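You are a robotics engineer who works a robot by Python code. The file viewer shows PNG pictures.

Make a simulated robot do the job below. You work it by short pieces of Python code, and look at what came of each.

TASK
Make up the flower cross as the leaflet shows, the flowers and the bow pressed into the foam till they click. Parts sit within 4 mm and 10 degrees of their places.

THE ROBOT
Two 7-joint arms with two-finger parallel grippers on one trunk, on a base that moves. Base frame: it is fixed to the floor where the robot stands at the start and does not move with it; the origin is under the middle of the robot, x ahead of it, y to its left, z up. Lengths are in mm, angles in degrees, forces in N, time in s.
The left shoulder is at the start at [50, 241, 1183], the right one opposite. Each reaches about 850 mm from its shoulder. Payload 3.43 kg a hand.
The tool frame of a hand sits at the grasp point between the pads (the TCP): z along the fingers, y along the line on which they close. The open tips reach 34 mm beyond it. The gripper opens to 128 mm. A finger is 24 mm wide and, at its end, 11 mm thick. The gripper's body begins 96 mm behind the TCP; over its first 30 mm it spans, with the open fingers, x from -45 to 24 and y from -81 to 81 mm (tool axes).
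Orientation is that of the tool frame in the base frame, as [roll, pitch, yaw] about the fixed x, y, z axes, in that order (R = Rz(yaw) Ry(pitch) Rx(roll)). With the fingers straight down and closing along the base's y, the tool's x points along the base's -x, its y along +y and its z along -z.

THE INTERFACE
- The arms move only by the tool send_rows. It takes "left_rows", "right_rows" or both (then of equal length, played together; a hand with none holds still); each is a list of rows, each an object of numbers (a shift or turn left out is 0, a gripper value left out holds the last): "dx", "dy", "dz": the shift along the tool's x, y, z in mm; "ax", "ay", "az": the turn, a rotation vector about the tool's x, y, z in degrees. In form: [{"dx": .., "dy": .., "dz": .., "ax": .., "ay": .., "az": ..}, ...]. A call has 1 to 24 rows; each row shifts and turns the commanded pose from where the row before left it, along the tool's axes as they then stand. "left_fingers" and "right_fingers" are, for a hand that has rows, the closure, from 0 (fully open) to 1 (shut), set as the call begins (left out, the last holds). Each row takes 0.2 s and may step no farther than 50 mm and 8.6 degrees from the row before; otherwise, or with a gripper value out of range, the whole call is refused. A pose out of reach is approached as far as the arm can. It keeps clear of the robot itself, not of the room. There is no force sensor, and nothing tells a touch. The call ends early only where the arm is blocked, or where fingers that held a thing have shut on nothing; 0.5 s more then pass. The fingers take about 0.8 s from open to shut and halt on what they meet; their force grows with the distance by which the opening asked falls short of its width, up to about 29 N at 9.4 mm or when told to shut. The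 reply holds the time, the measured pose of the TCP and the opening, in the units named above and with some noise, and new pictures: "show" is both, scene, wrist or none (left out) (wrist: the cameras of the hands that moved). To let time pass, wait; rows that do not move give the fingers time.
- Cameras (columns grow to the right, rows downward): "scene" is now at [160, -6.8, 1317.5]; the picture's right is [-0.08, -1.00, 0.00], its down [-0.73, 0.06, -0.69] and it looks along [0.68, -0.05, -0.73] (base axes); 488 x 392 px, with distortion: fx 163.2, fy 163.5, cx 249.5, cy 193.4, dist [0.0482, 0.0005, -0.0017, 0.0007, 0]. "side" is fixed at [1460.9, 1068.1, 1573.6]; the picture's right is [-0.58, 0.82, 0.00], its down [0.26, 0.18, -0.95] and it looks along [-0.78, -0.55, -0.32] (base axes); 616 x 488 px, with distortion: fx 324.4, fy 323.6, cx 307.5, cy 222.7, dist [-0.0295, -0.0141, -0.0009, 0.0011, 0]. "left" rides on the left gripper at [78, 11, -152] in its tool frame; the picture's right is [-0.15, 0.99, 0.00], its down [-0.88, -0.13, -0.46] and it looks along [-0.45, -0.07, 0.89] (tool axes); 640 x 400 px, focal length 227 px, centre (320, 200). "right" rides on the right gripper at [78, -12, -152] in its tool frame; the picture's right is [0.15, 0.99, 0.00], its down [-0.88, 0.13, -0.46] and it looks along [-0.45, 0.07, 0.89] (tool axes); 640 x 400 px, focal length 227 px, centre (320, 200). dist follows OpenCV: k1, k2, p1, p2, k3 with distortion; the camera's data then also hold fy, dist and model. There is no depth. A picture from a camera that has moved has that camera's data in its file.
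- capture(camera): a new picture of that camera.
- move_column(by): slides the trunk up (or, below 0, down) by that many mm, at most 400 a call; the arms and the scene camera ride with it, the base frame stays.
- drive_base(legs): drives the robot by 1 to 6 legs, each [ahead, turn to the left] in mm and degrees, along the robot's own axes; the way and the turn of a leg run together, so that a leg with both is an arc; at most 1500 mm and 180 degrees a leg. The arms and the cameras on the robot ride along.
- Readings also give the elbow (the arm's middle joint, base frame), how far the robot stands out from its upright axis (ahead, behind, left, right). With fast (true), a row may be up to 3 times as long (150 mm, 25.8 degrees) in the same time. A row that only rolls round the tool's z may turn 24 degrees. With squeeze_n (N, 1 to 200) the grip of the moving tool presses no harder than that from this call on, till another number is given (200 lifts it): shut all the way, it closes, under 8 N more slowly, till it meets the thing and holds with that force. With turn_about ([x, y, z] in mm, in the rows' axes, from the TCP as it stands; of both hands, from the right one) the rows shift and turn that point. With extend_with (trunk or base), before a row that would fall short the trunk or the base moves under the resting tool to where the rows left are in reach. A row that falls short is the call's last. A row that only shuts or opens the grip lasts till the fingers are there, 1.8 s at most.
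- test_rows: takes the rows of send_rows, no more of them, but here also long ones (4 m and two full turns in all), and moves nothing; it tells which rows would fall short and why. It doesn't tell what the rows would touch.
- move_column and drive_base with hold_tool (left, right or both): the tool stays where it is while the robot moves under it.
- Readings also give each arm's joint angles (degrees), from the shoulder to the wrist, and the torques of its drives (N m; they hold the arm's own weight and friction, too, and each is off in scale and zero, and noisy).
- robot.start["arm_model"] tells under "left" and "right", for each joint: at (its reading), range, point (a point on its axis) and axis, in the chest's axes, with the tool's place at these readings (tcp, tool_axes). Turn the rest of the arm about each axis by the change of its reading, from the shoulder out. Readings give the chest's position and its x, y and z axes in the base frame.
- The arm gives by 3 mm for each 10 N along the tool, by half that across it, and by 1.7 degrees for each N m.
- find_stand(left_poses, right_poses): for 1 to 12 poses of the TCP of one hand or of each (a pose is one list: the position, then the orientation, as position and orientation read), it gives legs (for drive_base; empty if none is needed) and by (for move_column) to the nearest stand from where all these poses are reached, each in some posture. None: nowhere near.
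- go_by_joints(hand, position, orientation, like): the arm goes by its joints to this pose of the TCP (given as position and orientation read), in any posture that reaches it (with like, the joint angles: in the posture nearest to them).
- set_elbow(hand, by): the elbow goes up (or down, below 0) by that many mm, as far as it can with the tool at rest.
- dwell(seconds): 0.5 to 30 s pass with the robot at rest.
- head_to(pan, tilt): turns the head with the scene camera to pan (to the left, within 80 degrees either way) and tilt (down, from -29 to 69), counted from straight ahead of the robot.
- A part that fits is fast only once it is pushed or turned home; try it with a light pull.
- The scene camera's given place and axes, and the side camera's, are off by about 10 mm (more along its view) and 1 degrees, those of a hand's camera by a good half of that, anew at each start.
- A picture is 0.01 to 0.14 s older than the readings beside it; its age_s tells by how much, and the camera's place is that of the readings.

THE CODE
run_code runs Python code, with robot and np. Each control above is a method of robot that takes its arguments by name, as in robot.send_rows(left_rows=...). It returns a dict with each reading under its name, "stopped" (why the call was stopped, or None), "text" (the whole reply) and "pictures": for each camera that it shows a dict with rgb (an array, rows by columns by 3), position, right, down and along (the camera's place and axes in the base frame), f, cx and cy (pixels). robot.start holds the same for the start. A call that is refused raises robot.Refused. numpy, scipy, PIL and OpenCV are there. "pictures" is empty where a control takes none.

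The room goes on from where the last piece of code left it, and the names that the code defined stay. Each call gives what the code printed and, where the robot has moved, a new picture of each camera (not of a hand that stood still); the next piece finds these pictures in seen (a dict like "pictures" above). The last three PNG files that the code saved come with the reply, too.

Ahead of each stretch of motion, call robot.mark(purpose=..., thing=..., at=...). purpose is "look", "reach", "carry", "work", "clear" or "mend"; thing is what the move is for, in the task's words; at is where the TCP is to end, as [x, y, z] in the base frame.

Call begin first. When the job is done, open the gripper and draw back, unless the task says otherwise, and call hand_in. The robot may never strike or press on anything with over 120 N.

Request:
begin()

```text
The code runs in /workdir/runs/start0.
time: 0.0
left_position: [428.3, 103.1, 1091.3]
left_orientation: [-180.0, 0.0, -180.0]
left_gripper_width: 128.0
left_joint angles: [102.2, 28.9, -78.8, 98.8, -76.4, 104.9, -107.2]
left_joint torques: [12.57, -0.23, 4.9, -1.73, 0.05, 0.02, 0.02]
left_elbow: [323.9, 374.9, 1248.6]
right_position: [344.7, -274.6, 1196.7]
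right_orientation: [-179.9, 0.0, 179.9]
right_gripper_width: 127.7
right_joint angles: [-14.1, 131.1, 43.6, 108.9, 135.5, -95.9, 42.7]
right_joint torques: [6.67, 4.92, 4.73, -3.76, -0.04, -0.11, -0.05]
right_elbow: [113.1, -462.0, 1385.0]
trunk travel left (down, up): [-354.0, 47.0]
robot x, y, heading: [0.0, 0.9, -0.2]
stands out: [473.0, 280.0, 437.0, 540.0]
chest position: [-1.1, -0.1, 1183.1]
chest axes: [[1.0, 0.0, 0.0], [0.0, 1.0, 0.0], [0.0, 0.0, 1.0]]
head pan, tilt: [-4.3, 46.7]
at 0 s; pictures: scene, right, left, side
```

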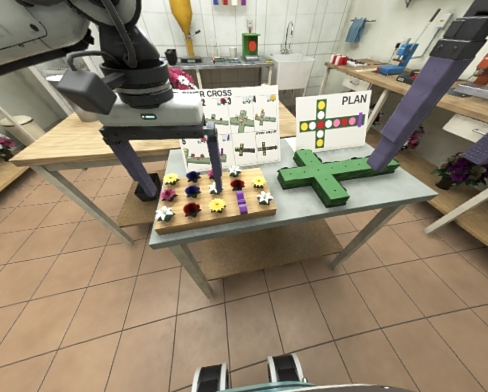

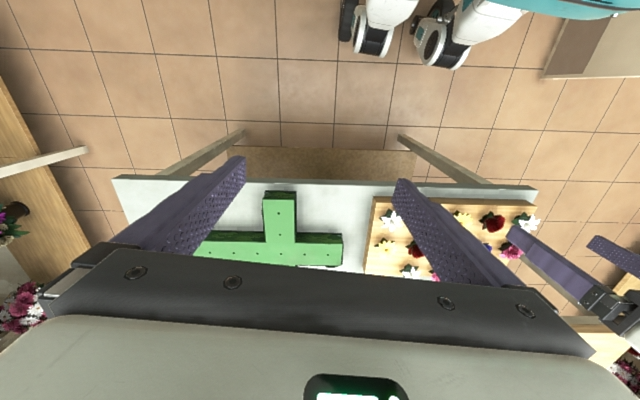

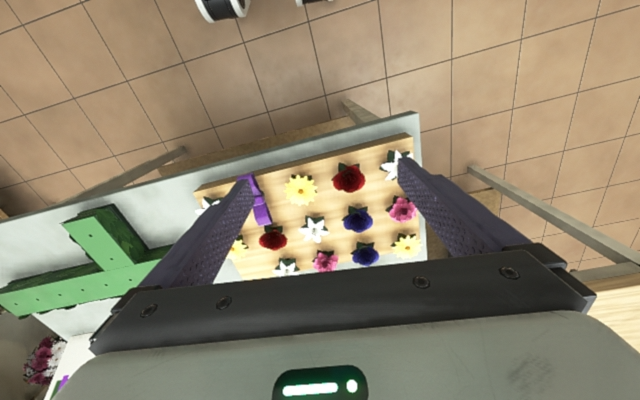

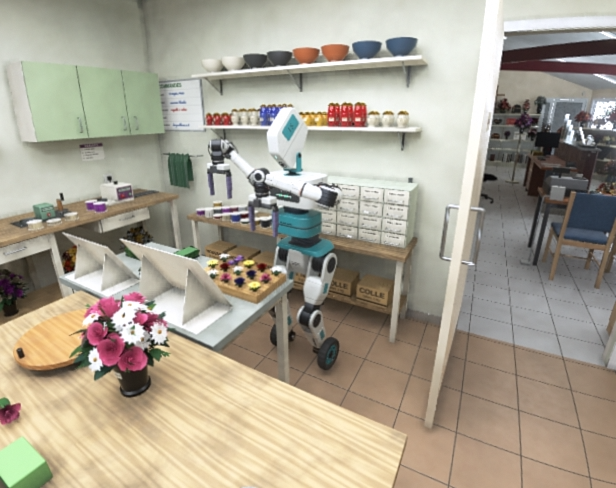

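```python
from PIL import Image
import cv2
print(robot.start.keys())
P=robot.start['pictures']
for k,v in P.items():
    print(k,{a:b for a,b in v.items() if a!='rgb'})
def crop(pic,x0,y0,x1,y1,s,name):
    rgb=pic['rgb'] if isinstance(pic,dict) else pic
    im=Image.fromarray(rgb.astype(np.uint8)).crop((x0,y0,x1,y1)).resize((int((x1-x0)*s),int((y1-y0)*s)),Image.LANCZOS)
    im.save(name)
crop(P['scene'],160,75,290,175,9,'a.png')
crop(P['scene'],270,80,410,220,8,'b.png')
crop(P['scene'],140,150,290,250,8,'c.png')
print(robot.start['arm_model'])
```

```text
dict_keys(['stopped', 'text', 'time', 'left_position', 'left_orientation', 'left_gripper_width', 'left_joint angles', 'left_joint torques', 'left_elbow', 'right_position', 'right_orientation', 'right_gripper_width', 'right_joint angles', 'right_joint torques', 'right_elbow', 'trunk travel left (down, up)', 'robot x, y, heading', 'stands out', 'chest position', 'chest axes', 'head pan, tilt', 'pictures', 'arm_model'])
scene {'position': array([ 160. ,   -6.8, 1317.5]), 'right': array([-0.0757, -0.9971,  0.    ]), 'down': array([-0.726 ,  0.0551, -0.6854]), 'along': array([ 0.6835, -0.0519, -0.7281]), 'f': 163.2, 'cx': 249.5, 'cy': 193.4, 'fy': 163.5, 'dist': array([ 0.0482,  0.0005, -0.0017,  0.0007,  0.    ]), 'model': 'radial', 'age_s': 0.056}
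right {'position': array([ 267.8, -287. , 1349.2]), 'right': array([-0.1445,  0.9895, -0.    ]), 'down': array([0.8805, 0.1286, 0.4563]), 'along': array([ 0.4514,  0.0659, -0.8898]), 'f': 226.7, 'cx': 320.0, 'cy': 200.0, 'age_s': 0.045}
left {'position': array([ 352. ,  114.2, 1244.1]), 'right': array([ 1.455e-01,  9.893e-01, -6.000e-04]), 'down': array([ 0.8797, -0.1291,  0.4578]), 'along': array([ 0.4528, -0.0672, -0.8891]), 'f': 226.7, 'cx': 320.0, 'cy': 200.0, 'age_s': 0.029}
side {'position': array([1460.9, 1068.1, 1573.6]), 'right': array([-0.5755,  0.8178,  0.    ]), 'down': array([ 0.261 ,  0.1837, -0.9477]), 'along': array([-0.775 , -0.5454, -0.3192]), 'f': 324.4, 'cx': 307.5, 'cy': 222.7, 'fy': 323.6, 'dist': array([-0.0295, -0.0141, -0.0009,  0.0011,  0.    ]), 'model': 'radial', 'age_s': 0.097}
{'left': {'at': [102.16, 28.91, -78.82, 98.78, -76.44, 104.94, -107.25], 'range': [[-66.0, 170.0], [-23.0, 147.0], [-147.0, 147.0], [2.0, 144.0], [-164.0, 164.0], [-115.0, 115.0], [-172.0, 172.0]], 'point': [[50.0, 176.8, 0.0], [50.0, 241.2, 0.0], [129.6, 286.1, 17.1], [323.7, 373.8, 62.9], [369.5, 292.2, 92.2], [428.1, 104.0, 144.8], [428.1, 104.0, 89.8]], 'axis': [[0.0, -1.0, 0.0], [-0.2106, 0.0, 0.9776], [-0.8558, -0.4834, -0.1844], [0.2983, -0.1697, -0.9393], [-0.2871, 0.9225, -0.2579], [0.9548, 0.2972, -0.0001], [0.0001, 0.0001, 1.0]], 'slides': [False, False, False, False, False, False, False], 'tcp': [428.1, 104.0, -91.2], 'tool_axes': [[-1.0, -0.0007, 0.0001], [-0.0007, 1.0, -0.0001], [-0.0001, -0.0001, -1.0]]}, 'right': {'at': [-14.1, 131.13, 43.64, 108.86, 135.5, -95.92, 42.68], 'range': [[-66.0, 170.0], [-23.0, 147.0], [-147.0, 147.0], [2.0, 144.0], [-164.0, 164.0], [-115.0, 115.0], [-172.0, 172.0]], 'point': [[50.0, -176.7, 0.0], [50.0, -241.1, 0.0], [64.9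, -311.2, 59.3], [116.3, -465.6, 204.3], [194.9, -412.3, 228.5], [344.3, -274.9, 249.7], [344.4, -274.9, 194.7]], 'axis': [[0.0, -1.0, 0.0], [-0.9699, 0.0, 0.2437], [0.1603, -0.7532, 0.638], [-0.5365, 0.4761, 0.6968], [0.7322, 0.6731, 0.1039], [0.6767, -0.7362, 0.0004], [0.0008, 0.0002, -1.0]], 'slides': [False, False, False, False, False, False, False], 'tcp': [344.5, -274.9, 13.7], 'tool_axes': [[-1.0, 0.0017, -0.0008], [0.0017, 1.0, 0.0002], [0.0008, 0.0002, -1.0]]}}
at 0 s; pictures: a.png, b.png, c.png
```

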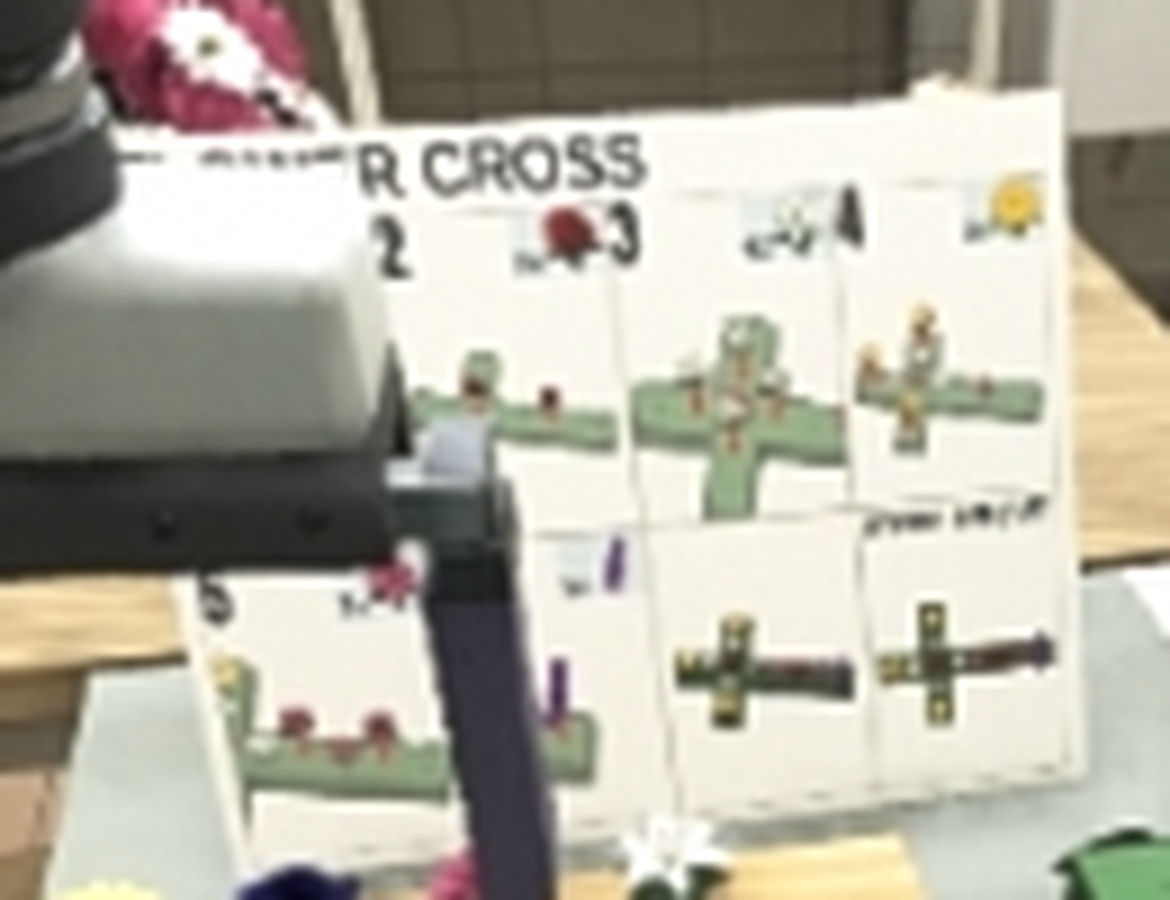

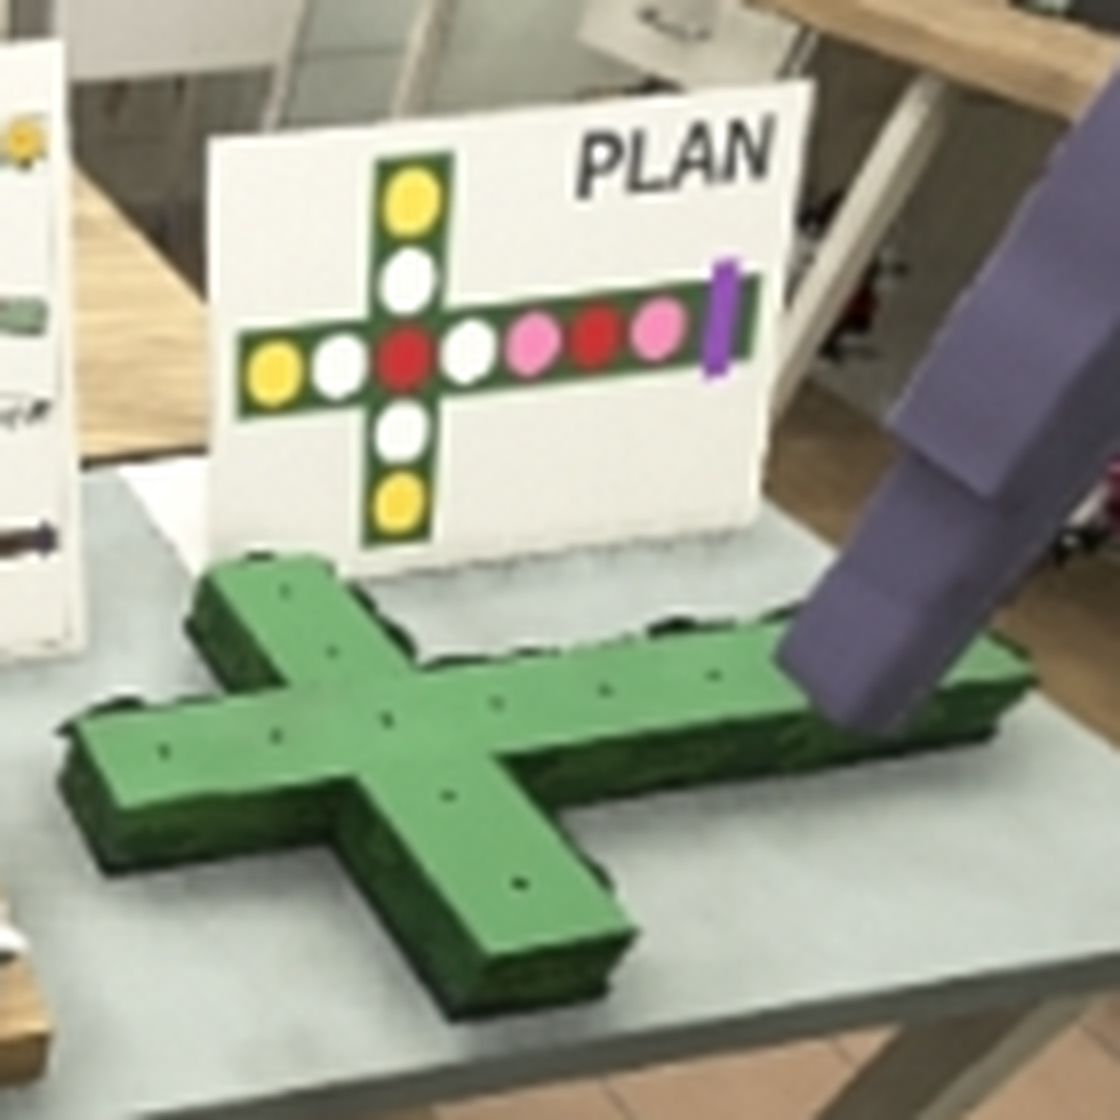

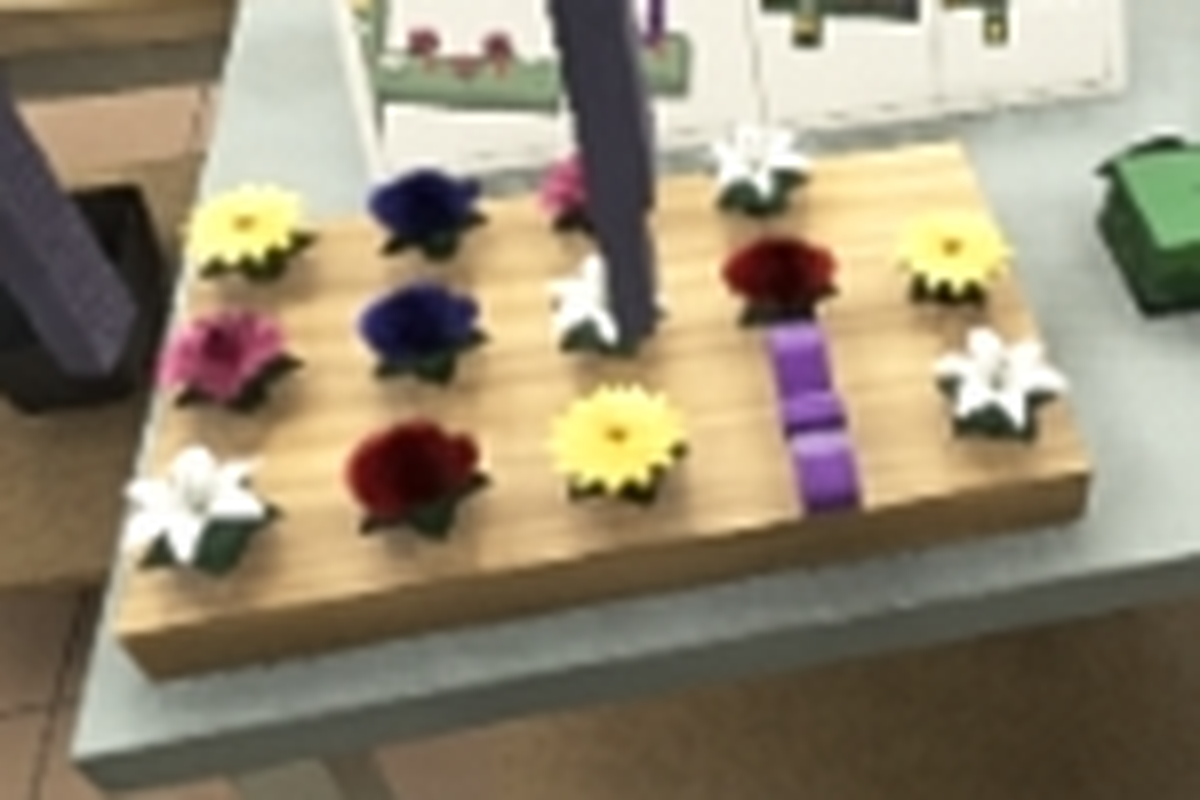

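```python
crop(P['left'],180,120,440,300,5,'a.png')
crop(P['right'],180,170,560,300,4,'b.png')
crop(P['side'],150,220,310,340,8,'c.png')
```

```text
at 0 s; pictures: a.png, b.png, c.png
```

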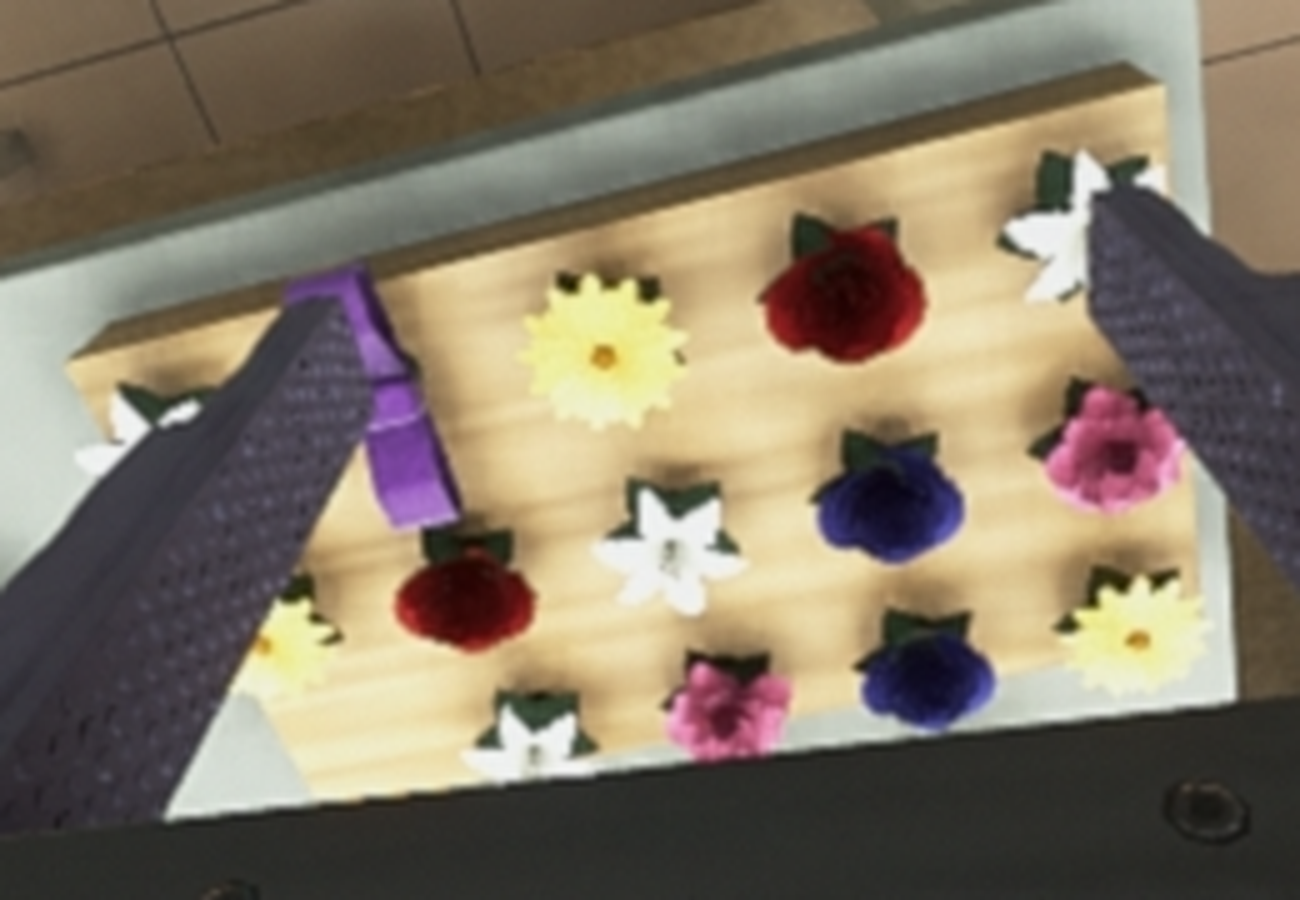

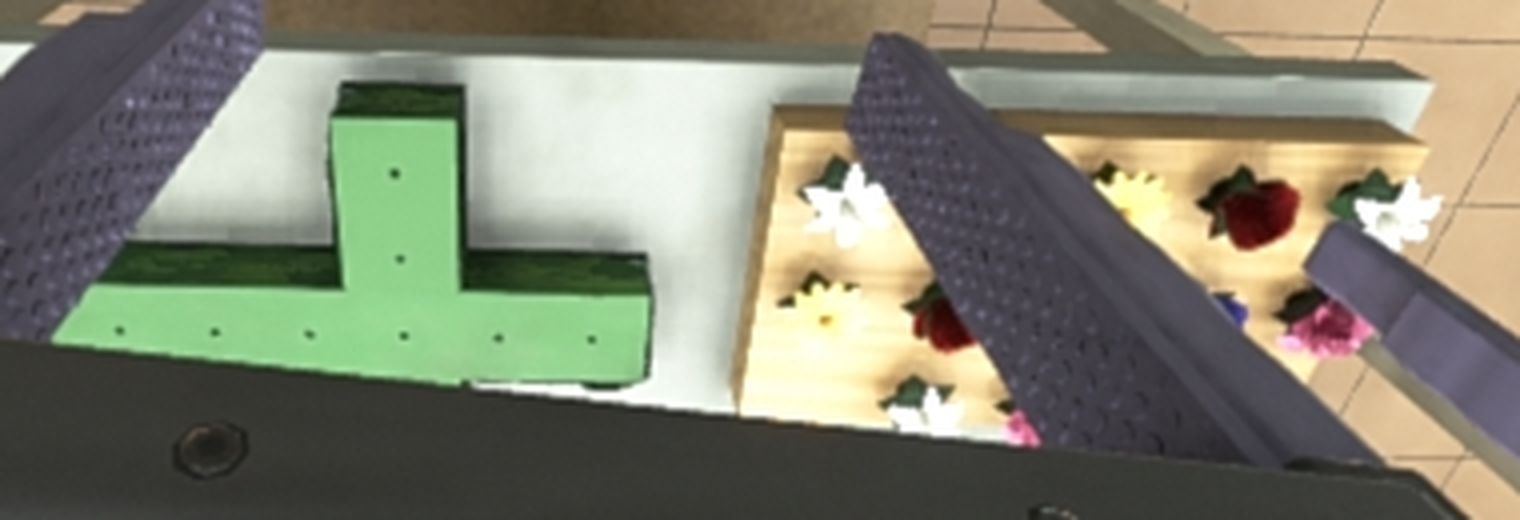

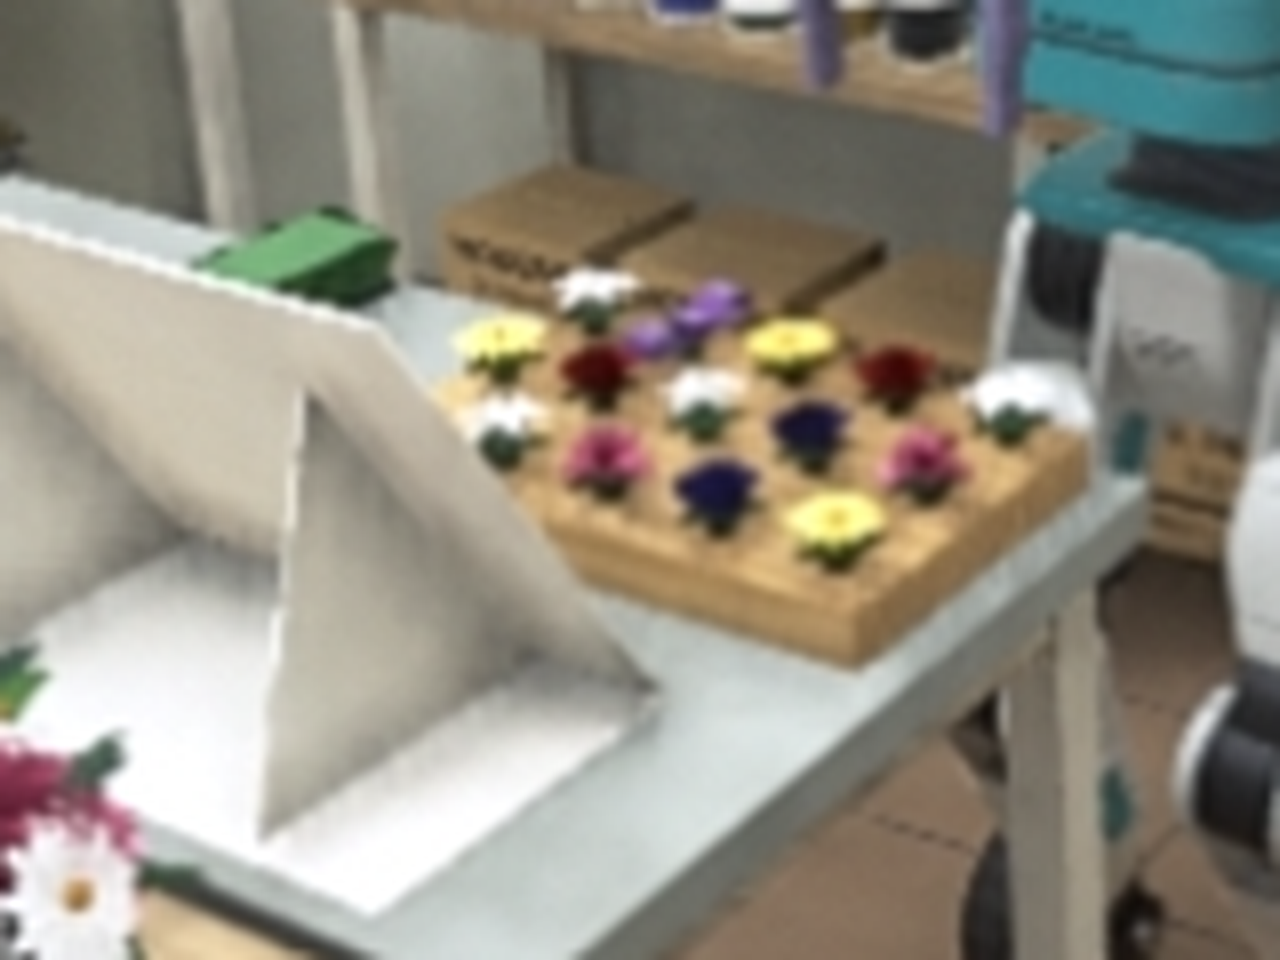

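```python
from scipy.spatial.transform import Rotation as Rot
from scipy.optimize import least_squares
def camR(c): return np.array([c['right'],c['down'],c['along']],float).T
def Kd(c):
    K=np.array([[c['f'],0,c['cx']],[0,c.get('fy',c['f']),c['cy']],[0,0,1]],float)
    return K,np.array(c.get('dist',np.zeros(5)),float)
def ray(c,uv):
    K,d=Kd(c)
    p=cv2.undistortPoints(np.array([[uv]],float),K,d)[0,0]
    v=camR(c)@np.array([p[0],p[1],1.]);return np.array(c['position'],float),v/np.linalg.norm(v)
def proj(c,X):
    K,d=Kd(c);X=np.atleast_2d(np.array(X,float))
    q=(X-c['position'])@camR(c)
    return cv2.projectPoints(q,np.zeros(3),np.zeros(3),K,d)[0][:,0].squeeze()
def onz(c,uv,z):
    o,v=ray(c,uv);return o+v*(z-o[2])/v[2]
def tri(obs):
    A=np.zeros((3,3));b=np.zeros(3);rs=[ray(c,uv) for c,uv in obs]
    for o,v in rs:
        M=np.eye(3)-np.outer(v,v);A+=M;b+=M@o
    X=np.linalg.solve(A,b)
    return X.round(1),[round(float(np.linalg.norm(np.cross(X-o,v))),1) for o,v in rs]
np.set_printoptions(suppress=True,precision=2,linewidth=150)
S,L,Rr,Sd=P['scene'],P['left'],P['right'],P['side']
sb=lambda x,y:(270+x/8-.5,80+y/8-.5)
sc=lambda x,y:(140+x/8-.5,150+y/8-.5)
la=lambda x,y:(180+x/5-.5,120+y/5-.5)
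rb=lambda x,y:(180+x/4-.5,170+y/4-.5)
dc=lambda x,y:(150+x/8-.5,220+y/8-.5)
for a,b in [((165,751),(591,340)),((277,737),(498,338)),((388,720),(404,336)),((497,704),(309,334)),((605,689),(215,332)),((713,676),(120,330)),((448,796),(400,259)),((520,884),(395,174))]:
    print('hole',tri([(S,sb(*a)),(Rr,rb(*b))]))
print('Ymid',tri([(S,sc(617,433)),(L,la(603,356)),(Sd,dc(790,340))]))
print('Yleft',tri([(S,sc(243,221)),(L,la(1137,640)),(Sd,dc(836,515))]))
print('Yright',tri([(S,sc(951,246)),(L,la(264,645)),(Sd,dc(500,335)),(Rr,rb(825,319))]))
print('board NL top',tri([(S,sc(117,632)),(L,la(1165,85)),(Sd,dc(1088,428)),(Rr,rb(1428,145))]))
print('board NR top',tri([(S,sc(1092,470)),(L,la(68,360)),(Rr,rb(783,127))]))
print('board NR bot',tri([(S,sc(1083,518)),(L,la(110,325)),(Rr,rb(773,104))]))
print('board NL bot',tri([(S,sc(157,681)),(L,la(1127,62)),(Rr,rb(1382,121))]))
print('table NL',tri([(S,sc(72,760)),(Sd,dc(1145,478)),(Rr,rb(1433,82))]))
```

```text
hole (array([ 658.8, -210.3,  888.4]), [1.7, 1.7])
hole (array([ 667.3, -270.6,  886.7]), [1.6, 1.6])
hole (array([ 675.6, -331.4,  886.3]), [2.2, 2.2])
hole (array([ 685.2, -393.3,  884.4]), [2.7, 2.7])
hole (array([ 693.5, -454.6,  883.4]), [2.9, 2.9])
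hole (array([ 702.4, -517.3,  881.2]), [2.5, 2.5])
hole (array([ 613.3, -337.5,  888.4]), [2.5, 2.5])
hole (array([ 550.5, -344. ,  891.4]), [2.3, 2.3])
Ymid (array([498.9,  63.7, 920.4]), [8.2, 3.8, 7.1])
Yleft (array([635.1, 234.4, 923.4]), [11.8, 4.9, 8.8])
Yright (array([595.2, -79.1, 920.3]), [7.1, 4.2, 5.2, 1.4])
board NL top (array([443. , 242.3, 894. ]), [10.6, 0.5, 9.4, 2.4])
board NR top (array([ 486.3, -124.5,  889.2]), [5.1, 3.0, 2.7])
board NR bot (array([ 486. , -124.2,  858.1]), [4.8, 3.1, 2.4])
board NL bot (array([444.3, 249.8, 851.7]), [5.8, 4.7, 2.1])
table NL (array([415.3, 262.2, 857.1]), [12.4, 10.7, 2.0])
at 0 s; pictures: none, as the robot has not moved
```

```python
C0=np.array([675.6,-331.4]); ul=np.array([0.13,-0.9915]); uf=np.array([0.9915,0.13])
Hr={('L',i):C0+62*i*ul for i in range(-2,6)}
Hr.update({('A',j):C0+62*j*uf for j in (-2,-1,1,2)})
fl={'W00':(1085,235),'R01':(846,295),'Y02':(603,356),'B03':(395,400),'W04':(140,450),'P10':(1117,455),'U11':(890,505),'W12':(672,555),'R13':(466,600),'Y14':(264,645),'Y20':(1137,640),'U21':(930,680),'P22':(728,715),'W23':(533,755)}
Fr={k:onz(L,la(*v),921) for k,v in fl.items()}
for k,v in Fr.items(): print(k,v)
print(Hr)
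# leaflet corners
print('plan bottom',onz(S,sb(757,527),855),onz(S,sb(345,580),855))
print('leaf bottom',onz(S,sc(1127,100),855),onz(S,sc(380,185),855))
print('table NR',onz(S,(437,193),855),onz(Rr,(112,180),855))
print('wheels',onz(Rr,(372,55),100),onz(Rr,(440,68),100))
for th in (7,52,-38,97):
    poses=[[*Fr[k][:2],935,180,0,180+th] for k in ('W00','Y20','W04','P10')]+[[*Hr[k],935,180,0,180+th] for k in (('L',5),('A',2),('A',-2))]
    for side in ('right','left'):
        try:
            r=robot.find_stand(**{side+'_poses':poses}); print(th,side,r if r is None else r['text'])
        except Exception as e: print(th,side,e)
crop(Sd,190,90,360,380,4,'a.png')
```

```text
W00 [477.57 210.67 921.  ]
R01 [486.35 138.55 921.  ]
Y02 [495.76  61.26 921.  ]
B03 [501.36  -7.53 921.  ]
W04 [507.1  -95.18 921.  ]
P10 [555.49 221.61 921.  ]
U11 [564.05 146.51 921.  ]
W12 [573.48  70.79 921.  ]
R13 [581.87  -4.03 921.  ]
Y14 [590.86 -80.88 921.  ]
Y20 [634.17 230.25 921.  ]
U21 [641.93 155.67 921.  ]
P22 [647.87  80.09 921.  ]
W23 [656.91   3.73 921.  ]
{('L', -2): array([ 659.48, -208.45]), ('L', -1): array([ 667.54, -269.93]), ('L', 0): array([ 675.6, -331.4]), ('L', 1): array([ 683.66, -392.87]), ('L', 2): array([ 691.72, -454.35]), ('L', 3): array([ 699.78, -515.82]), ('L', 4): array([ 707.84, -577.29]), ('L', 5): array([ 715.9 , -638.76]), ('A', -2): array([ 552.65, -347.52]), ('A', -1): array([ 614.13, -339.46]), ('A', 1): array([ 737.07, -323.34]), ('A', 2): array([ 798.55, -315.28])}
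plan bottom [ 887.66 -656.06  855.  ] [ 854.52 -377.99  855.  ]
leaf bottom [ 785.81 -200.58  855.  ] [739.07 223.95 855.  ]
table NR [ 542.38 -726.8   855.  ] [ 536.83 -740.43  855.  ]
wheels [114.59 -64.35 100.  ] [118.85 269.55 100.  ]
7 right legs: [[0.0, -33.7], [270.4, 0.0], [0.0, 93.7]]
by: -200.0
7 left legs: [[0.0, -53.1], [375.0, 0.0], [0.0, -6.9]]
by: -200.0
52 right legs: [[0.0, -33.7], [270.4, 0.0], [0.0, 93.7]]
by: -200.0
52 left legs: [[0.0, -53.1], [375.0, 0.0], [0.0, -6.9]]
by: -200.0
-38 right legs: [[0.0, -33.7], [270.4, 0.0], [0.0, 93.7]]
by: -200.0
-38 left legs: [[0.0, -53.1], [375.0, 0.0], [0.0, -6.9]]
by: -200.0
97 right legs: [[0.0, -63.4], [167.7, 0.0], [0.0, 123.4]]
by: 0.0
97 left legs: [[0.0, -53.1], [375.0, 0.0], [0.0, -6.9]]
by: -200.0
at 0 s; pictures: scene, side, a.png
```

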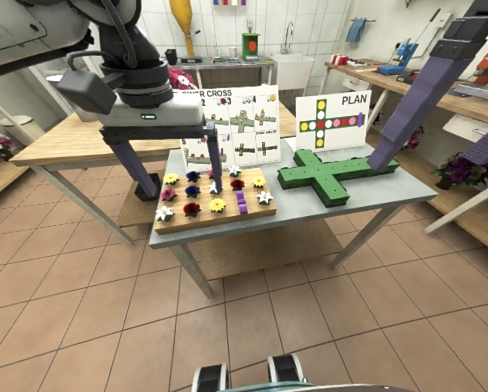

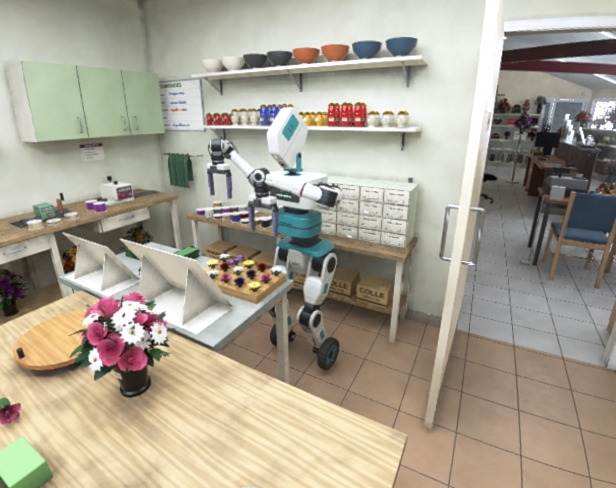

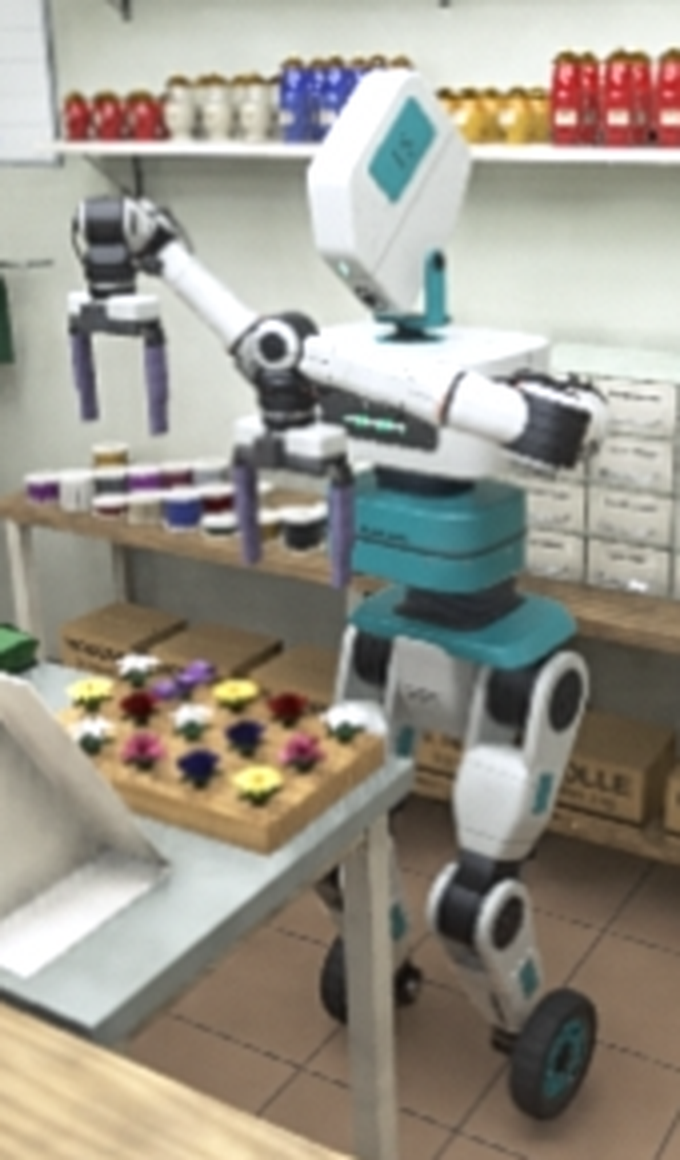

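```python
print('knee',tri([(S,(283,354)),(Rr,(370,54))]),tri([(S,(211,365)),(Rr,(442,68))]))
print('pelvis',[onz(S,(330,385),z) for z in (800,850,900,950)],[onz(Rr,(570,19),z) for z in (800,850,900,950)])
AM=robot.start['arm_model']
def fk(side,q,full=False):
    m=AM[side];R=np.eye(3);t=np.zeros(3);pts=[];axs=[]
    for i in range(7):
        p=np.array(m['point'][i]);a=np.array(m['axis'][i]);a=a/np.linalg.norm(a)
        pts.append(R@p+t);axs.append(R@a)
        Ri=cv2.Rodrigues(a*np.radians(q[i]-m['at'][i]))[0]
        t=R@(p-Ri@p)+t;R=R@Ri
    X=R@np.array(m['tcp'])+t;RT=R@np.array(m['tool_axes']).T
    return (X,RT,np.array(pts),np.array(axs)) if full else (X,RT)
for s in ('left','right'):
    m=AM[s];q=np.array(m['at']);
    for e in (2,10,20,30,40,50,60,140):
        q[3]=e;X,RT,p,a=fk(s,q,True);print(s,e,np.linalg.norm(p[5]-p[1]).round(1))
need=[Fr[k][:2] for k in Fr if k[0]!='U']+list(Hr.values())
need=np.array(need)
# min enclosing
T0=np.array([415.,262.]);
res=[]
for side,sg in(('right',-1),('left',1)):
  for hd in (-30,-15,0,7,20,30,45):
    best=None
    for x in range(150,330,10):
      for y in range(-600,200,10):
        clr=-(np.array([x,y])-T0)@np.array([0.9925,0.122])
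        if clr<230: continue
        c,s_=np.cos(np.radians(hd)),np.sin(np.radians(hd))
        sh=np.array([x,y])+np.array([[c,-s_],[s_,c]])@np.array([50,241*sg])
        d=np.linalg.norm(need-sh,axis=1).max()
        if best is None or d<best[0]:best=(d.round(),x,y,clr.round())
    print(side,hd,best)
```

```text
knee (array([ 151.4, -131.9,  432.8]), [2.3, 2.3]) (array([147.3, 144.4, 392.6]), [5.8, 5.8])
pelvis [array([ 107.39, -164.36,  800.  ]), array([ 112.47, -149.13,  850.  ]), array([ 117.56, -133.91,  900.  ]), array([ 122.64, -118.69,  950.  ])] [array([ 87.84, 174.75, 800.  ]), array([104.22, 132.71, 850.  ]), array([120.6 ,  90.67, 900.  ]), array([136.99,  48.64, 950.  ])]
left 2 610.5
left 10 611.1
left 20 607.6
left 30 599.5
left 40 586.9
left 50 569.7
left 60 548.3
left 140 246.4
right 2 610.7
right 10 611.2
right 20 607.7
right 30 599.6
right 40 586.9
right 50 569.8
right 60 548.3
right 140 246.3
right -30 (np.float64(699.0), 210, -20, np.float64(238.0))
right -15 (np.float64(652.0), 210, 0, np.float64(235.0))
right 0 (np.float64(605.0), 210, 0, np.float64(235.0))
right 7 (np.float64(586.0), 210, -10, np.float64(237.0))
right 20 (np.float64(554.0), 210, -30, np.float64(239.0))
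right 30 (np.float64(527.0), 220, -50, np.float64(232.0))
right 45 (np.float64(505.0), 220, -90, np.float64(236.0))
left -30 (np.float64(505.0), 260, -410, np.float64(236.0))
left -15 (np.float64(529.0), 270, -450, np.float64(231.0))
left 0 (np.float64(565.0), 270, -480, np.float64(234.0))
left 7 (np.float64(586.0), 270, -490, np.float64(236.0))
left 20 (np.float64(622.0), 270, -490, np.float64(236.0))
left 30 (np.float64(654.0), 270, -480, np.float64(234.0))
left 45 (np.float64(697.0), 270, -460, np.float64(232.0))
at 0 s; pictures: none, as the robot has not moved
```

```python
R0=np.diag([-1.,1,-1])
def Rt(th,t=20): return Rot.from_euler('z',th,degrees=True).as_matrix()@Rot.from_euler('y',-t,degrees=True).as_matrix()@R0
def ik(side,X,R,q0,chest):
    rg=np.array(AM[side]['range'])
    def f(q):
        x,r=fk(side,q)
        return np.r_[x+chest-X,300*Rot.from_matrix(R.T@r).as_rotvec(),0.01*(q-q0)]
    s=least_squares(f,np.clip(q0,rg[:,0]+4,rg[:,1]-4),bounds=(rg[:,0]+3,rg[:,1]-3))
    return s.x,np.linalg.norm(s.fun[:6])
tg=[('R13',Fr['R13'],0),('L0',Hr['L',0],0),('R01',Fr['R01'],10),('L3',Hr['L',3],-20),('W04',Fr['W04'],-20),('A1',Hr['A',1],-5),('W23',Fr['W23'],-20),('L1',Hr['L',1],-58),('W12',Fr['W12'],-20),('L-1',Hr['L',-1],-58),('W00',Fr['W00'],10),('A-1',Hr['A',-1],7),('Y14',Fr['Y14'],7),('A2',Hr['A',2],7),('Y20',Fr['Y20'],30),('L-2',Hr['L',-2],-58),('Y02',Fr['Y02'],7),('A-2',Hr['A',-2],25),('P10',Fr['P10'],0),('L2',Hr['L',2],-60),('P22',Fr['P22'],-20),('L4',Hr['L',4],-58),('B',Fr['B03'],7),('L5',Hr['L',5],7)]
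for bx in (170,):
    q=np.array(AM['right']['at']);ch=np.array([bx,0,1183.])
    for n,p,th in tg:
        R=Rt(th);X=np.r_[p[:2],912]-24*R[:,2]
        w=X-236*R[:,2]
        q,e=ik('right',X,R,q,ch)
        print(bx,n,th,np.linalg.norm(w-ch-[50,-241,0]).round(),q.round(),round(e,1),(fk('right',q,True)[2][3]+ch).round())
```

```text
170 R13 0 362.0 [-63. 144.  62. 131.  78. -58.  96.] 104.9 [ 457. -409. 1293.]
170 L0 0 379.0 [-63. 117.  51. 111.  81. -59.  49.] 0.0 [ 362. -511. 1242.]
170 R01 10 407.0 [-63. 144.  69. 140.  78. -51.  96.] 207.0 [ 457. -408. 1295.]
170 L3 -20 466.0 [-63. 109.  50.  88.  87. -60.  37.] 0.0 [ 326. -530. 1223.]
170 W04 -20 271.0 [-63. 144.  63. 141.  78. -71. 124.] 57.0 [ 457. -409. 1293.]
170 A1 -5 436.0 [-63. 130.  47.  97.  89. -53.  50.] 0.0 [ 414. -469. 1267.]
170 W23 -20 449.0 [-63. 144.  62. 122.  81. -58. 105.] 144.0 [ 457. -409. 1293.]
170 L1 -58 424.0 [-63. 128.  48. 100.  83. -72. 104.] 0.0 [ 405. -478. 1262.]
170 W12 -20 437.0 [-63. 144.  67. 132.  82. -59. 115.] 184.3 [ 457. -409. 1295.]
170 L-1 -58 404.0 [-63. 144.  49. 105.  88. -72. 122.] 1.0 [ 457. -411. 1289.]
170 W00 10 469.0 [-63. 144.  70. 140.  79. -47.  96.] 266.5 [ 456. -408. 1296.]
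170 A-1 7 326.0 [-63. 102.  55. 123.  77. -64.  41.] 0.0 [ 299. -540. 1210.]
170 Y14 7 321.0 [-63. 144.  58. 129.  76. -59.  88.] 39.5 [ 457. -410. 1292.]
170 A2 7 498.0 [-63. 143.  37.  78. 114. -44.  21.] 0.0 [ 454. -418. 1284.]
170 Y20 30 545.0 [-63. 144.  65. 126.  82. -37.  62.] 272.9 [ 457. -409. 1294.]
170 L-2 -58 408.0 [-63. 144.  54. 111.  87. -73. 128.] 35.2 [ 457. -410. 1291.]
170 Y02 7 348.0 [-63. 144.  67. 141.  77. -56. 100.] 147.9 [ 457. -408. 1295.]
170 A-2 25 292.0 [-63.  86.  58. 131.  81. -68.  13.] 0.0 [ 222. -552. 1172.]
170 P10 0 525.0 [-63. 144.  69. 133.  80. -47.  99.] 284.6 [ 457. -408. 1295.]
170 L2 -60 449.0 [-63. 123.  47.  93.  83. -71.  95.] 0.0 [ 387. -493. 1253.]
170 P22 -20 493.0 [-63. 144.  64. 124.  82. -55. 107.] 200.9 [ 457. -409. 1294.]
170 L4 -58 513.0 [-63. 120.  42.  73.  90. -63.  70.] 0.0 [ 373. -504. 1244.]
170 B 7 296.0 [-63. 144.  65. 141.  76. -60. 100.] 94.1 [ 457. -409. 1294.]
170 L5 7 578.0 [-63. 123.  19.  46. 150. -55. -43.] 0.1 [ 384. -498. 1245.]
at 0 s; pictures: none, as the robot has not moved
```

```python
for bx in (170,):
  for q0 in ([90,40,-80,100,90,-70,40],):
    q=np.array(q0,float);ch=np.array([bx,0,1183.])
    for n,p,th in tg:
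        R=Rt(th);X=np.r_[p[:2],912]-24*R[:,2]
        w=X-236*R[:,2]
        q,e=ik('right',X,R,np.array(q0,float),ch)
        print(bx,n,th,np.linalg.norm(w-ch-[50,-241,0]).round(),q.round(),round(e,1),(fk('right',q,True)[2][3]+ch).round(),'cam',(X+R@[78,-12,-152]-[bx,0,0]).round(),'wrist',(w-[bx,0,0]).round())
```

```text
170 R13 0 362.0 [ 87.  15. -93. 115.  67. -91. 100.] 0.0 [ 524. -303. 1168.] cam [ 278.  -16. 1051.] wrist [ 323.   -4. 1156.]
170 L0 0 379.0 [ 84.  68. -88. 111.  73. -73.  45.] 0.0 [ 354. -521. 1170.] cam [ 372. -343. 1051.] wrist [ 417. -331. 1156.]
170 R01 10 407.0 [ 90. -13. -95. 104.  69. -92. 108.] 0.0 [ 518. -152. 1180.] cam [ 187.  104. 1051.] wrist [ 229.  123. 1156.]
170 L3 -20 466.0 [ 84.  75. -87.  88.  77. -70.  36.] 0.0 [ 320. -535. 1173.] cam [ 400. -481. 1051.] wrist [ 446. -485. 1156.]
170 W04 -20 271.0 [  85.   25.  -92.  135.   69. -103.  129.] 0.0 [ 509. -353. 1159.] cam [ 208.  -61. 1051.] wrist [ 254.  -65. 1156.]
170 A1 -5 436.0 [ 86.  57. -89.  97.  73. -74.  47.] 0.0 [ 404. -491. 1170.] cam [ 433. -324. 1051.] wrist [ 478. -316. 1156.]
170 W23 -20 449.0 [ 89.   8. -94.  93.  70. -92. 106.] 0.0 [ 530. -263. 1177.] cam [ 357.   38. 1051.] wrist [ 403.   34. 1156.]
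170 L1 -58 424.0 [ 86.  59. -89. 100.  68. -91.  99.] 0.0 [ 396. -497. 1170.] cam [ 433. -286. 1051.] wrist [ 467. -317. 1156.]
170 W12 -20 437.0 [ 90.  -5. -95.  96.  72. -96. 121.] 0.0 [ 527. -196. 1181.] cam [ 274.  105. 1051.] wrist [ 320.  101. 1156.]
170 L-1 -58 404.0 [ 87.  45. -91. 105.  69. -97. 117.] 0.0 [ 454. -445. 1169.] cam [ 417. -163. 1051.] wrist [ 450. -195. 1156.]
170 W00 10 469.0 [ 81. -20. -90.  94.  62. -95. 102.] 23.9 [ 501. -116. 1140.] cam [ 178.  176. 1051.] wrist [ 220.  195. 1156.]
170 A-1 7 326.0 [ 83.  80. -88. 123.  74. -71.  39.] 0.0 [ 295. -542. 1174.] cam [ 313. -368. 1051.] wrist [ 356. -350. 1156.]
170 Y14 7 321.0 [ 86.  33. -91. 124.  65. -87.  85.] 0.0 [ 491. -392. 1163.] cam [ 290. -109. 1051.] wrist [ 333.  -92. 1156.]
170 A2 7 498.0 [ 86.  48. -89.  78.  80. -70.  25.] 0.0 [ 441. -459. 1168.] cam [ 498. -343. 1051.] wrist [ 540. -326. 1156.]
170 Y20 30 545.0 [ 85. -20. -90.  64.  69. -77.  56.] 4.8 [ 504. -116. 1160.] cam [ 355.  153. 1051.] wrist [ 387.  186. 1156.]
170 L-2 -58 408.0 [ 88.  35. -92. 104.  71. -99. 126.] 0.0 [ 484. -405. 1171.] cam [ 409. -102. 1051.] wrist [ 442. -133. 1156.]
170 Y02 7 348.0 [ 88.   1. -94. 118.  68. -95. 110.] 0.0 [ 530. -224. 1170.] cam [ 195.   33. 1051.] wrist [ 238.   50. 1156.]
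170 A-2 25 292.0 [ 82.  93. -88. 131.  82. -66.  14.] 0.0 [ 223. -552. 1183.] cam [ 267. -415. 1051.] wrist [ 302. -385. 1156.]
170 P10 0 525.0 [ 84. -20. -90.  80.  64. -91.  99.] 30.7 [ 503. -116. 1153.] cam [ 252.  210. 1051.] wrist [ 297.  222. 1156.]
170 L2 -60 449.0 [ 86.  63. -89.  93.  68. -87.  91.] 0.0 [ 377. -509. 1171.] cam [ 445. -345. 1051.] wrist [ 477. -377. 1156.]
170 P22 -20 493.0 [ 90.  -6. -95.  80.  72. -91. 107.] 0.0 [ 526. -187. 1182.] cam [ 348.  114. 1051.] wrist [ 394.  111. 1156.]
170 L4 -58 513.0 [ 86.  67. -89.  74.  71. -79.  67.] 0.0 [ 361. -518. 1173.] cam [ 457. -470. 1051.] wrist [ 491. -502. 1156.]
170 B 7 296.0 [ 86.  14. -93. 130.  66. -96. 108.] 0.0 [ 525. -298. 1161.] cam [ 200.  -36. 1051.] wrist [ 243.  -18. 1156.]
170 L5 7 578.0 [ 81.  67. -79.  46.  96. -71. -31.] 0.0 [ 357. -519. 1164.] cam [ 415. -667. 1051.] wrist [ 458. -650. 1156.]
at 0 s; pictures: none, as the robot has not moved
```

```python
last=robot.start
def pose(r,side='right'):
    return np.array(r[side+'_position'],float),Rot.from_euler('xyz',r[side+'_orientation'],degrees=True).as_matrix()
def to_rows(X0,Rs0,pts):
    rows=[];X,R=X0,Rs0
    for Xn,Rn in pts:
        d=R.T@(Xn-X);a=np.degrees(Rot.from_matrix(R.T@Rn).as_rotvec())
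        rows.append(dict(dx=float(d[0]),dy=float(d[1]),dz=float(d[2]),ax=float(a[0]),ay=float(a[1]),az=float(a[2])));X,R=Xn,Rn
    return rows
def plan(X0,Ra,wps,step=42,astep=7.5,blend=25,nmin=1):
    """polyline through wps [(X,R)], corners rounded, eased ends"""
    W=[(np.array(X0,float),Ra)]+[(np.array(x,float),r) for x,r in wps]
    segs=[max(np.linalg.norm(b[0]-a[0]),np.degrees(Rot.from_matrix(a[1].T@b[1]).magnitude())*step/astep,1e-6) for a,b in zip(W[:-1],W[1:])]
    cs=np.r_[0,np.cumsum(segs)];Lt=cs[-1]
    def at(s):
        s=min(max(s,0),Lt);i=min(np.searchsorted(cs,s,side='right')-1,len(segs)-1);u=(s-cs[i])/segs[i]
        a,b=W[i],W[i+1]
        return a[0]+(b[0]-a[0])*u,Rot.from_rotvec(u*Rot.from_matrix(b[1]@a[1].T).as_rotvec()).as_matrix()@a[1]
    def sm(s):
        b=min(blend,s,Lt-s)
        return np.mean([at(s+k*b)[0] for k in np.linspace(-1,1,9)],0),at(s)[1]
    n=nmin
    while True:
        w=np.array([min(1,(i+1)/3,(n-i)/3) for i in range(n)]);w=w/w.sum()*Lt
        if w.max()<=step:break
        n+=1
    return [sm(s) for s in np.cumsum(w)]
def go(wps,side='right',fingers=None,show=None,test=False,sq=None,**kw):
    global last
    X0,Ra=pose(last,side)
    rows=to_rows(X0,Ra,plan(X0,Ra,wps,**kw))
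    a={side+'_rows':rows}
    if test: return robot.test_rows(**a)
    if fingers is not None:a[side+'_fingers']=fingers
    if show:a['show']=show
    if sq:a['squeeze_n']=sq
    last=robot.send_rows(**a);rep(side,len(rows));return last
def rep(side='right',n=None):
    print('t',last['time'],'rows',n,'stopped',last['stopped'],'pos',last[side+'_position'],last[side+'_orientation'],'w',last[side+'_gripper_width'],'q',last[side+'_joint angles'],'tau',last[side+'_joint torques'],'chest',last['chest position'])
print('wall bench',onz(Sd,(394,342),0),'door',onz(Sd,(430,428),0))
print(go([([330,460,1091],R0)],'left',test=True)['text'])
robot.mark(purpose='clear',thing='left hand, out of the way of the leaflet and the flowers',at=[330,460,1091])
r=go([([330,460,1091],R0)],'left')
c=robot.capture(camera='scene');print(c.keys())
S1=c['pictures']['scene']
crop(S1,160,75,290,175,9,'a.png')
```

```text
wall bench [-490.77  463.72    0.  ] door [ 67.36 881.1    0.  ]
every row is in reach
t 2.7 rows 11 stopped None pos [330.4, 460.5, 1091.6] [-179.9, 0.0, -180.0] w 128.0 q [106.6, 88.4, -79.1, 109.4, -79.6, 115.6, -156.6] tau [5.62, -3.64, 4.69, -1.34, -0.05, 0.09, 0.03] chest [-1.1, -0.1, 1183.1]
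dict_keys(['stopped', 'text', 'taken', 'pictures'])
at 3 s; pictures: scene, left, side, a.png
```

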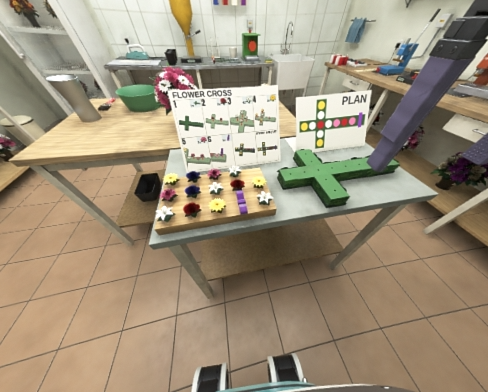

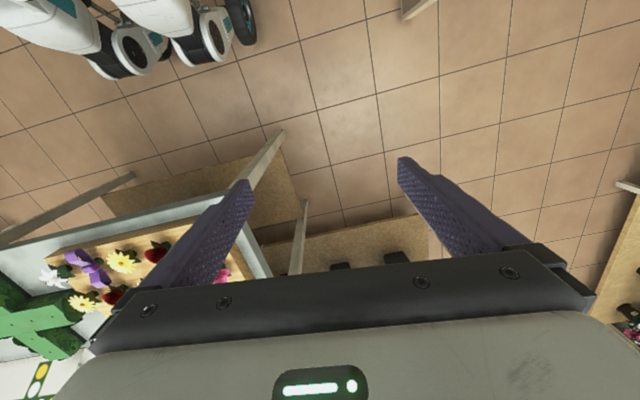

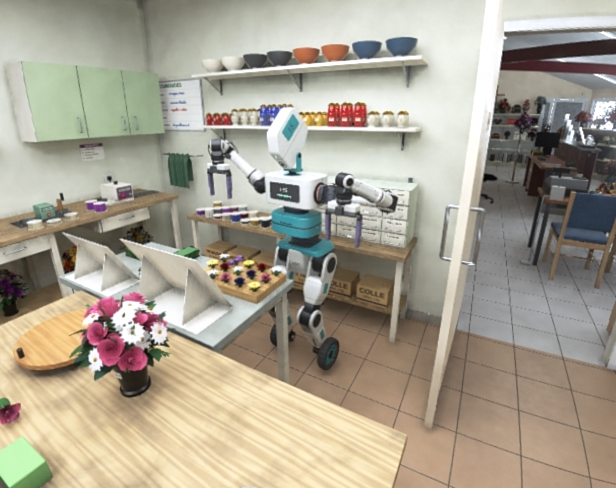

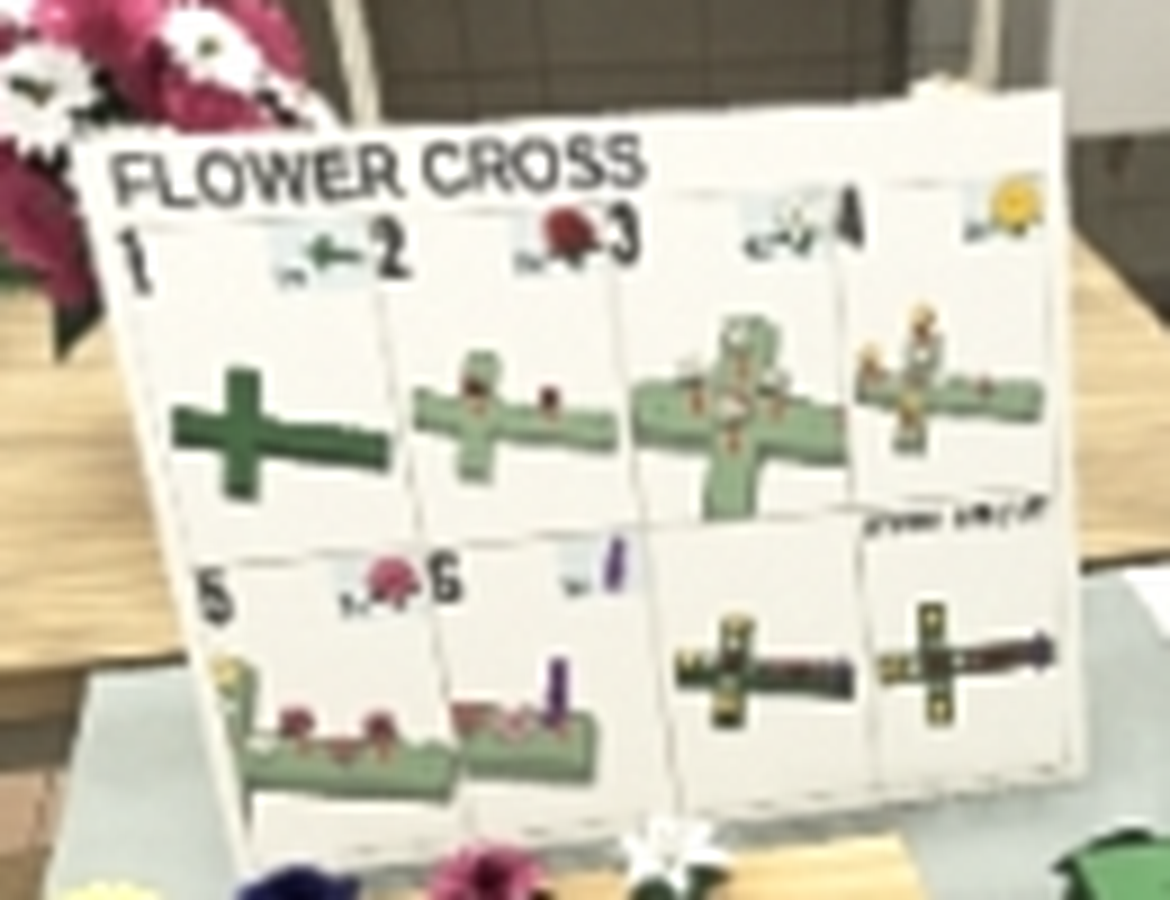

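```python
robot.mark(purpose='reach',thing='stand in reach of the flowers and the foam cross',at=[512,-177,1197])
last=robot.drive_base(legs=[[0,-30],[103,0],[0,52]])
print(last['text'])
```

```text
time: 8.1
left_position: [223.7, 499.1, 1091.3]
left_orientation: [-180.0, -0.1, -158.1]
left_gripper_width: 128.0
left_joint angles: [106.4, 88.3, -79.0, 109.4, -79.7, 115.6, -156.6]
left_joint torques: [5.29, -3.43, 4.48, -1.57, -0.01, 0.06, -0.05]
left_elbow: [-44.3, 488.7, 1196.3]
right_position: [511.0, -178.7, 1196.9]
right_orientation: [180.0, 0.1, -158.1]
right_gripper_width: 127.7
right_joint angles: [-14.0, 131.1, 43.6, 108.9, 135.5, -95.9, 42.7]
right_joint torques: [6.76, 4.86, 4.7, -3.85, -0.07, -0.1, -0.06]
right_elbow: [370.2, -440.9, 1387.8]
trunk travel left (down, up): [-354.0, 47.0]
robot x, y, heading: [89.1, -56.2, 22.1]
stands out: [392.0, 280.0, 608.0, 540.0]
chest position: [88.9, -51.6, 1183.6]
chest axes: [[0.9274, 0.374, 0.0], [-0.374, 0.9274, -0.0001], [0.0, 0.0001, 1.0]]
head pan, tilt: [-4.3, 46.7]
at 8 s; pictures: scene, right, left, side
```

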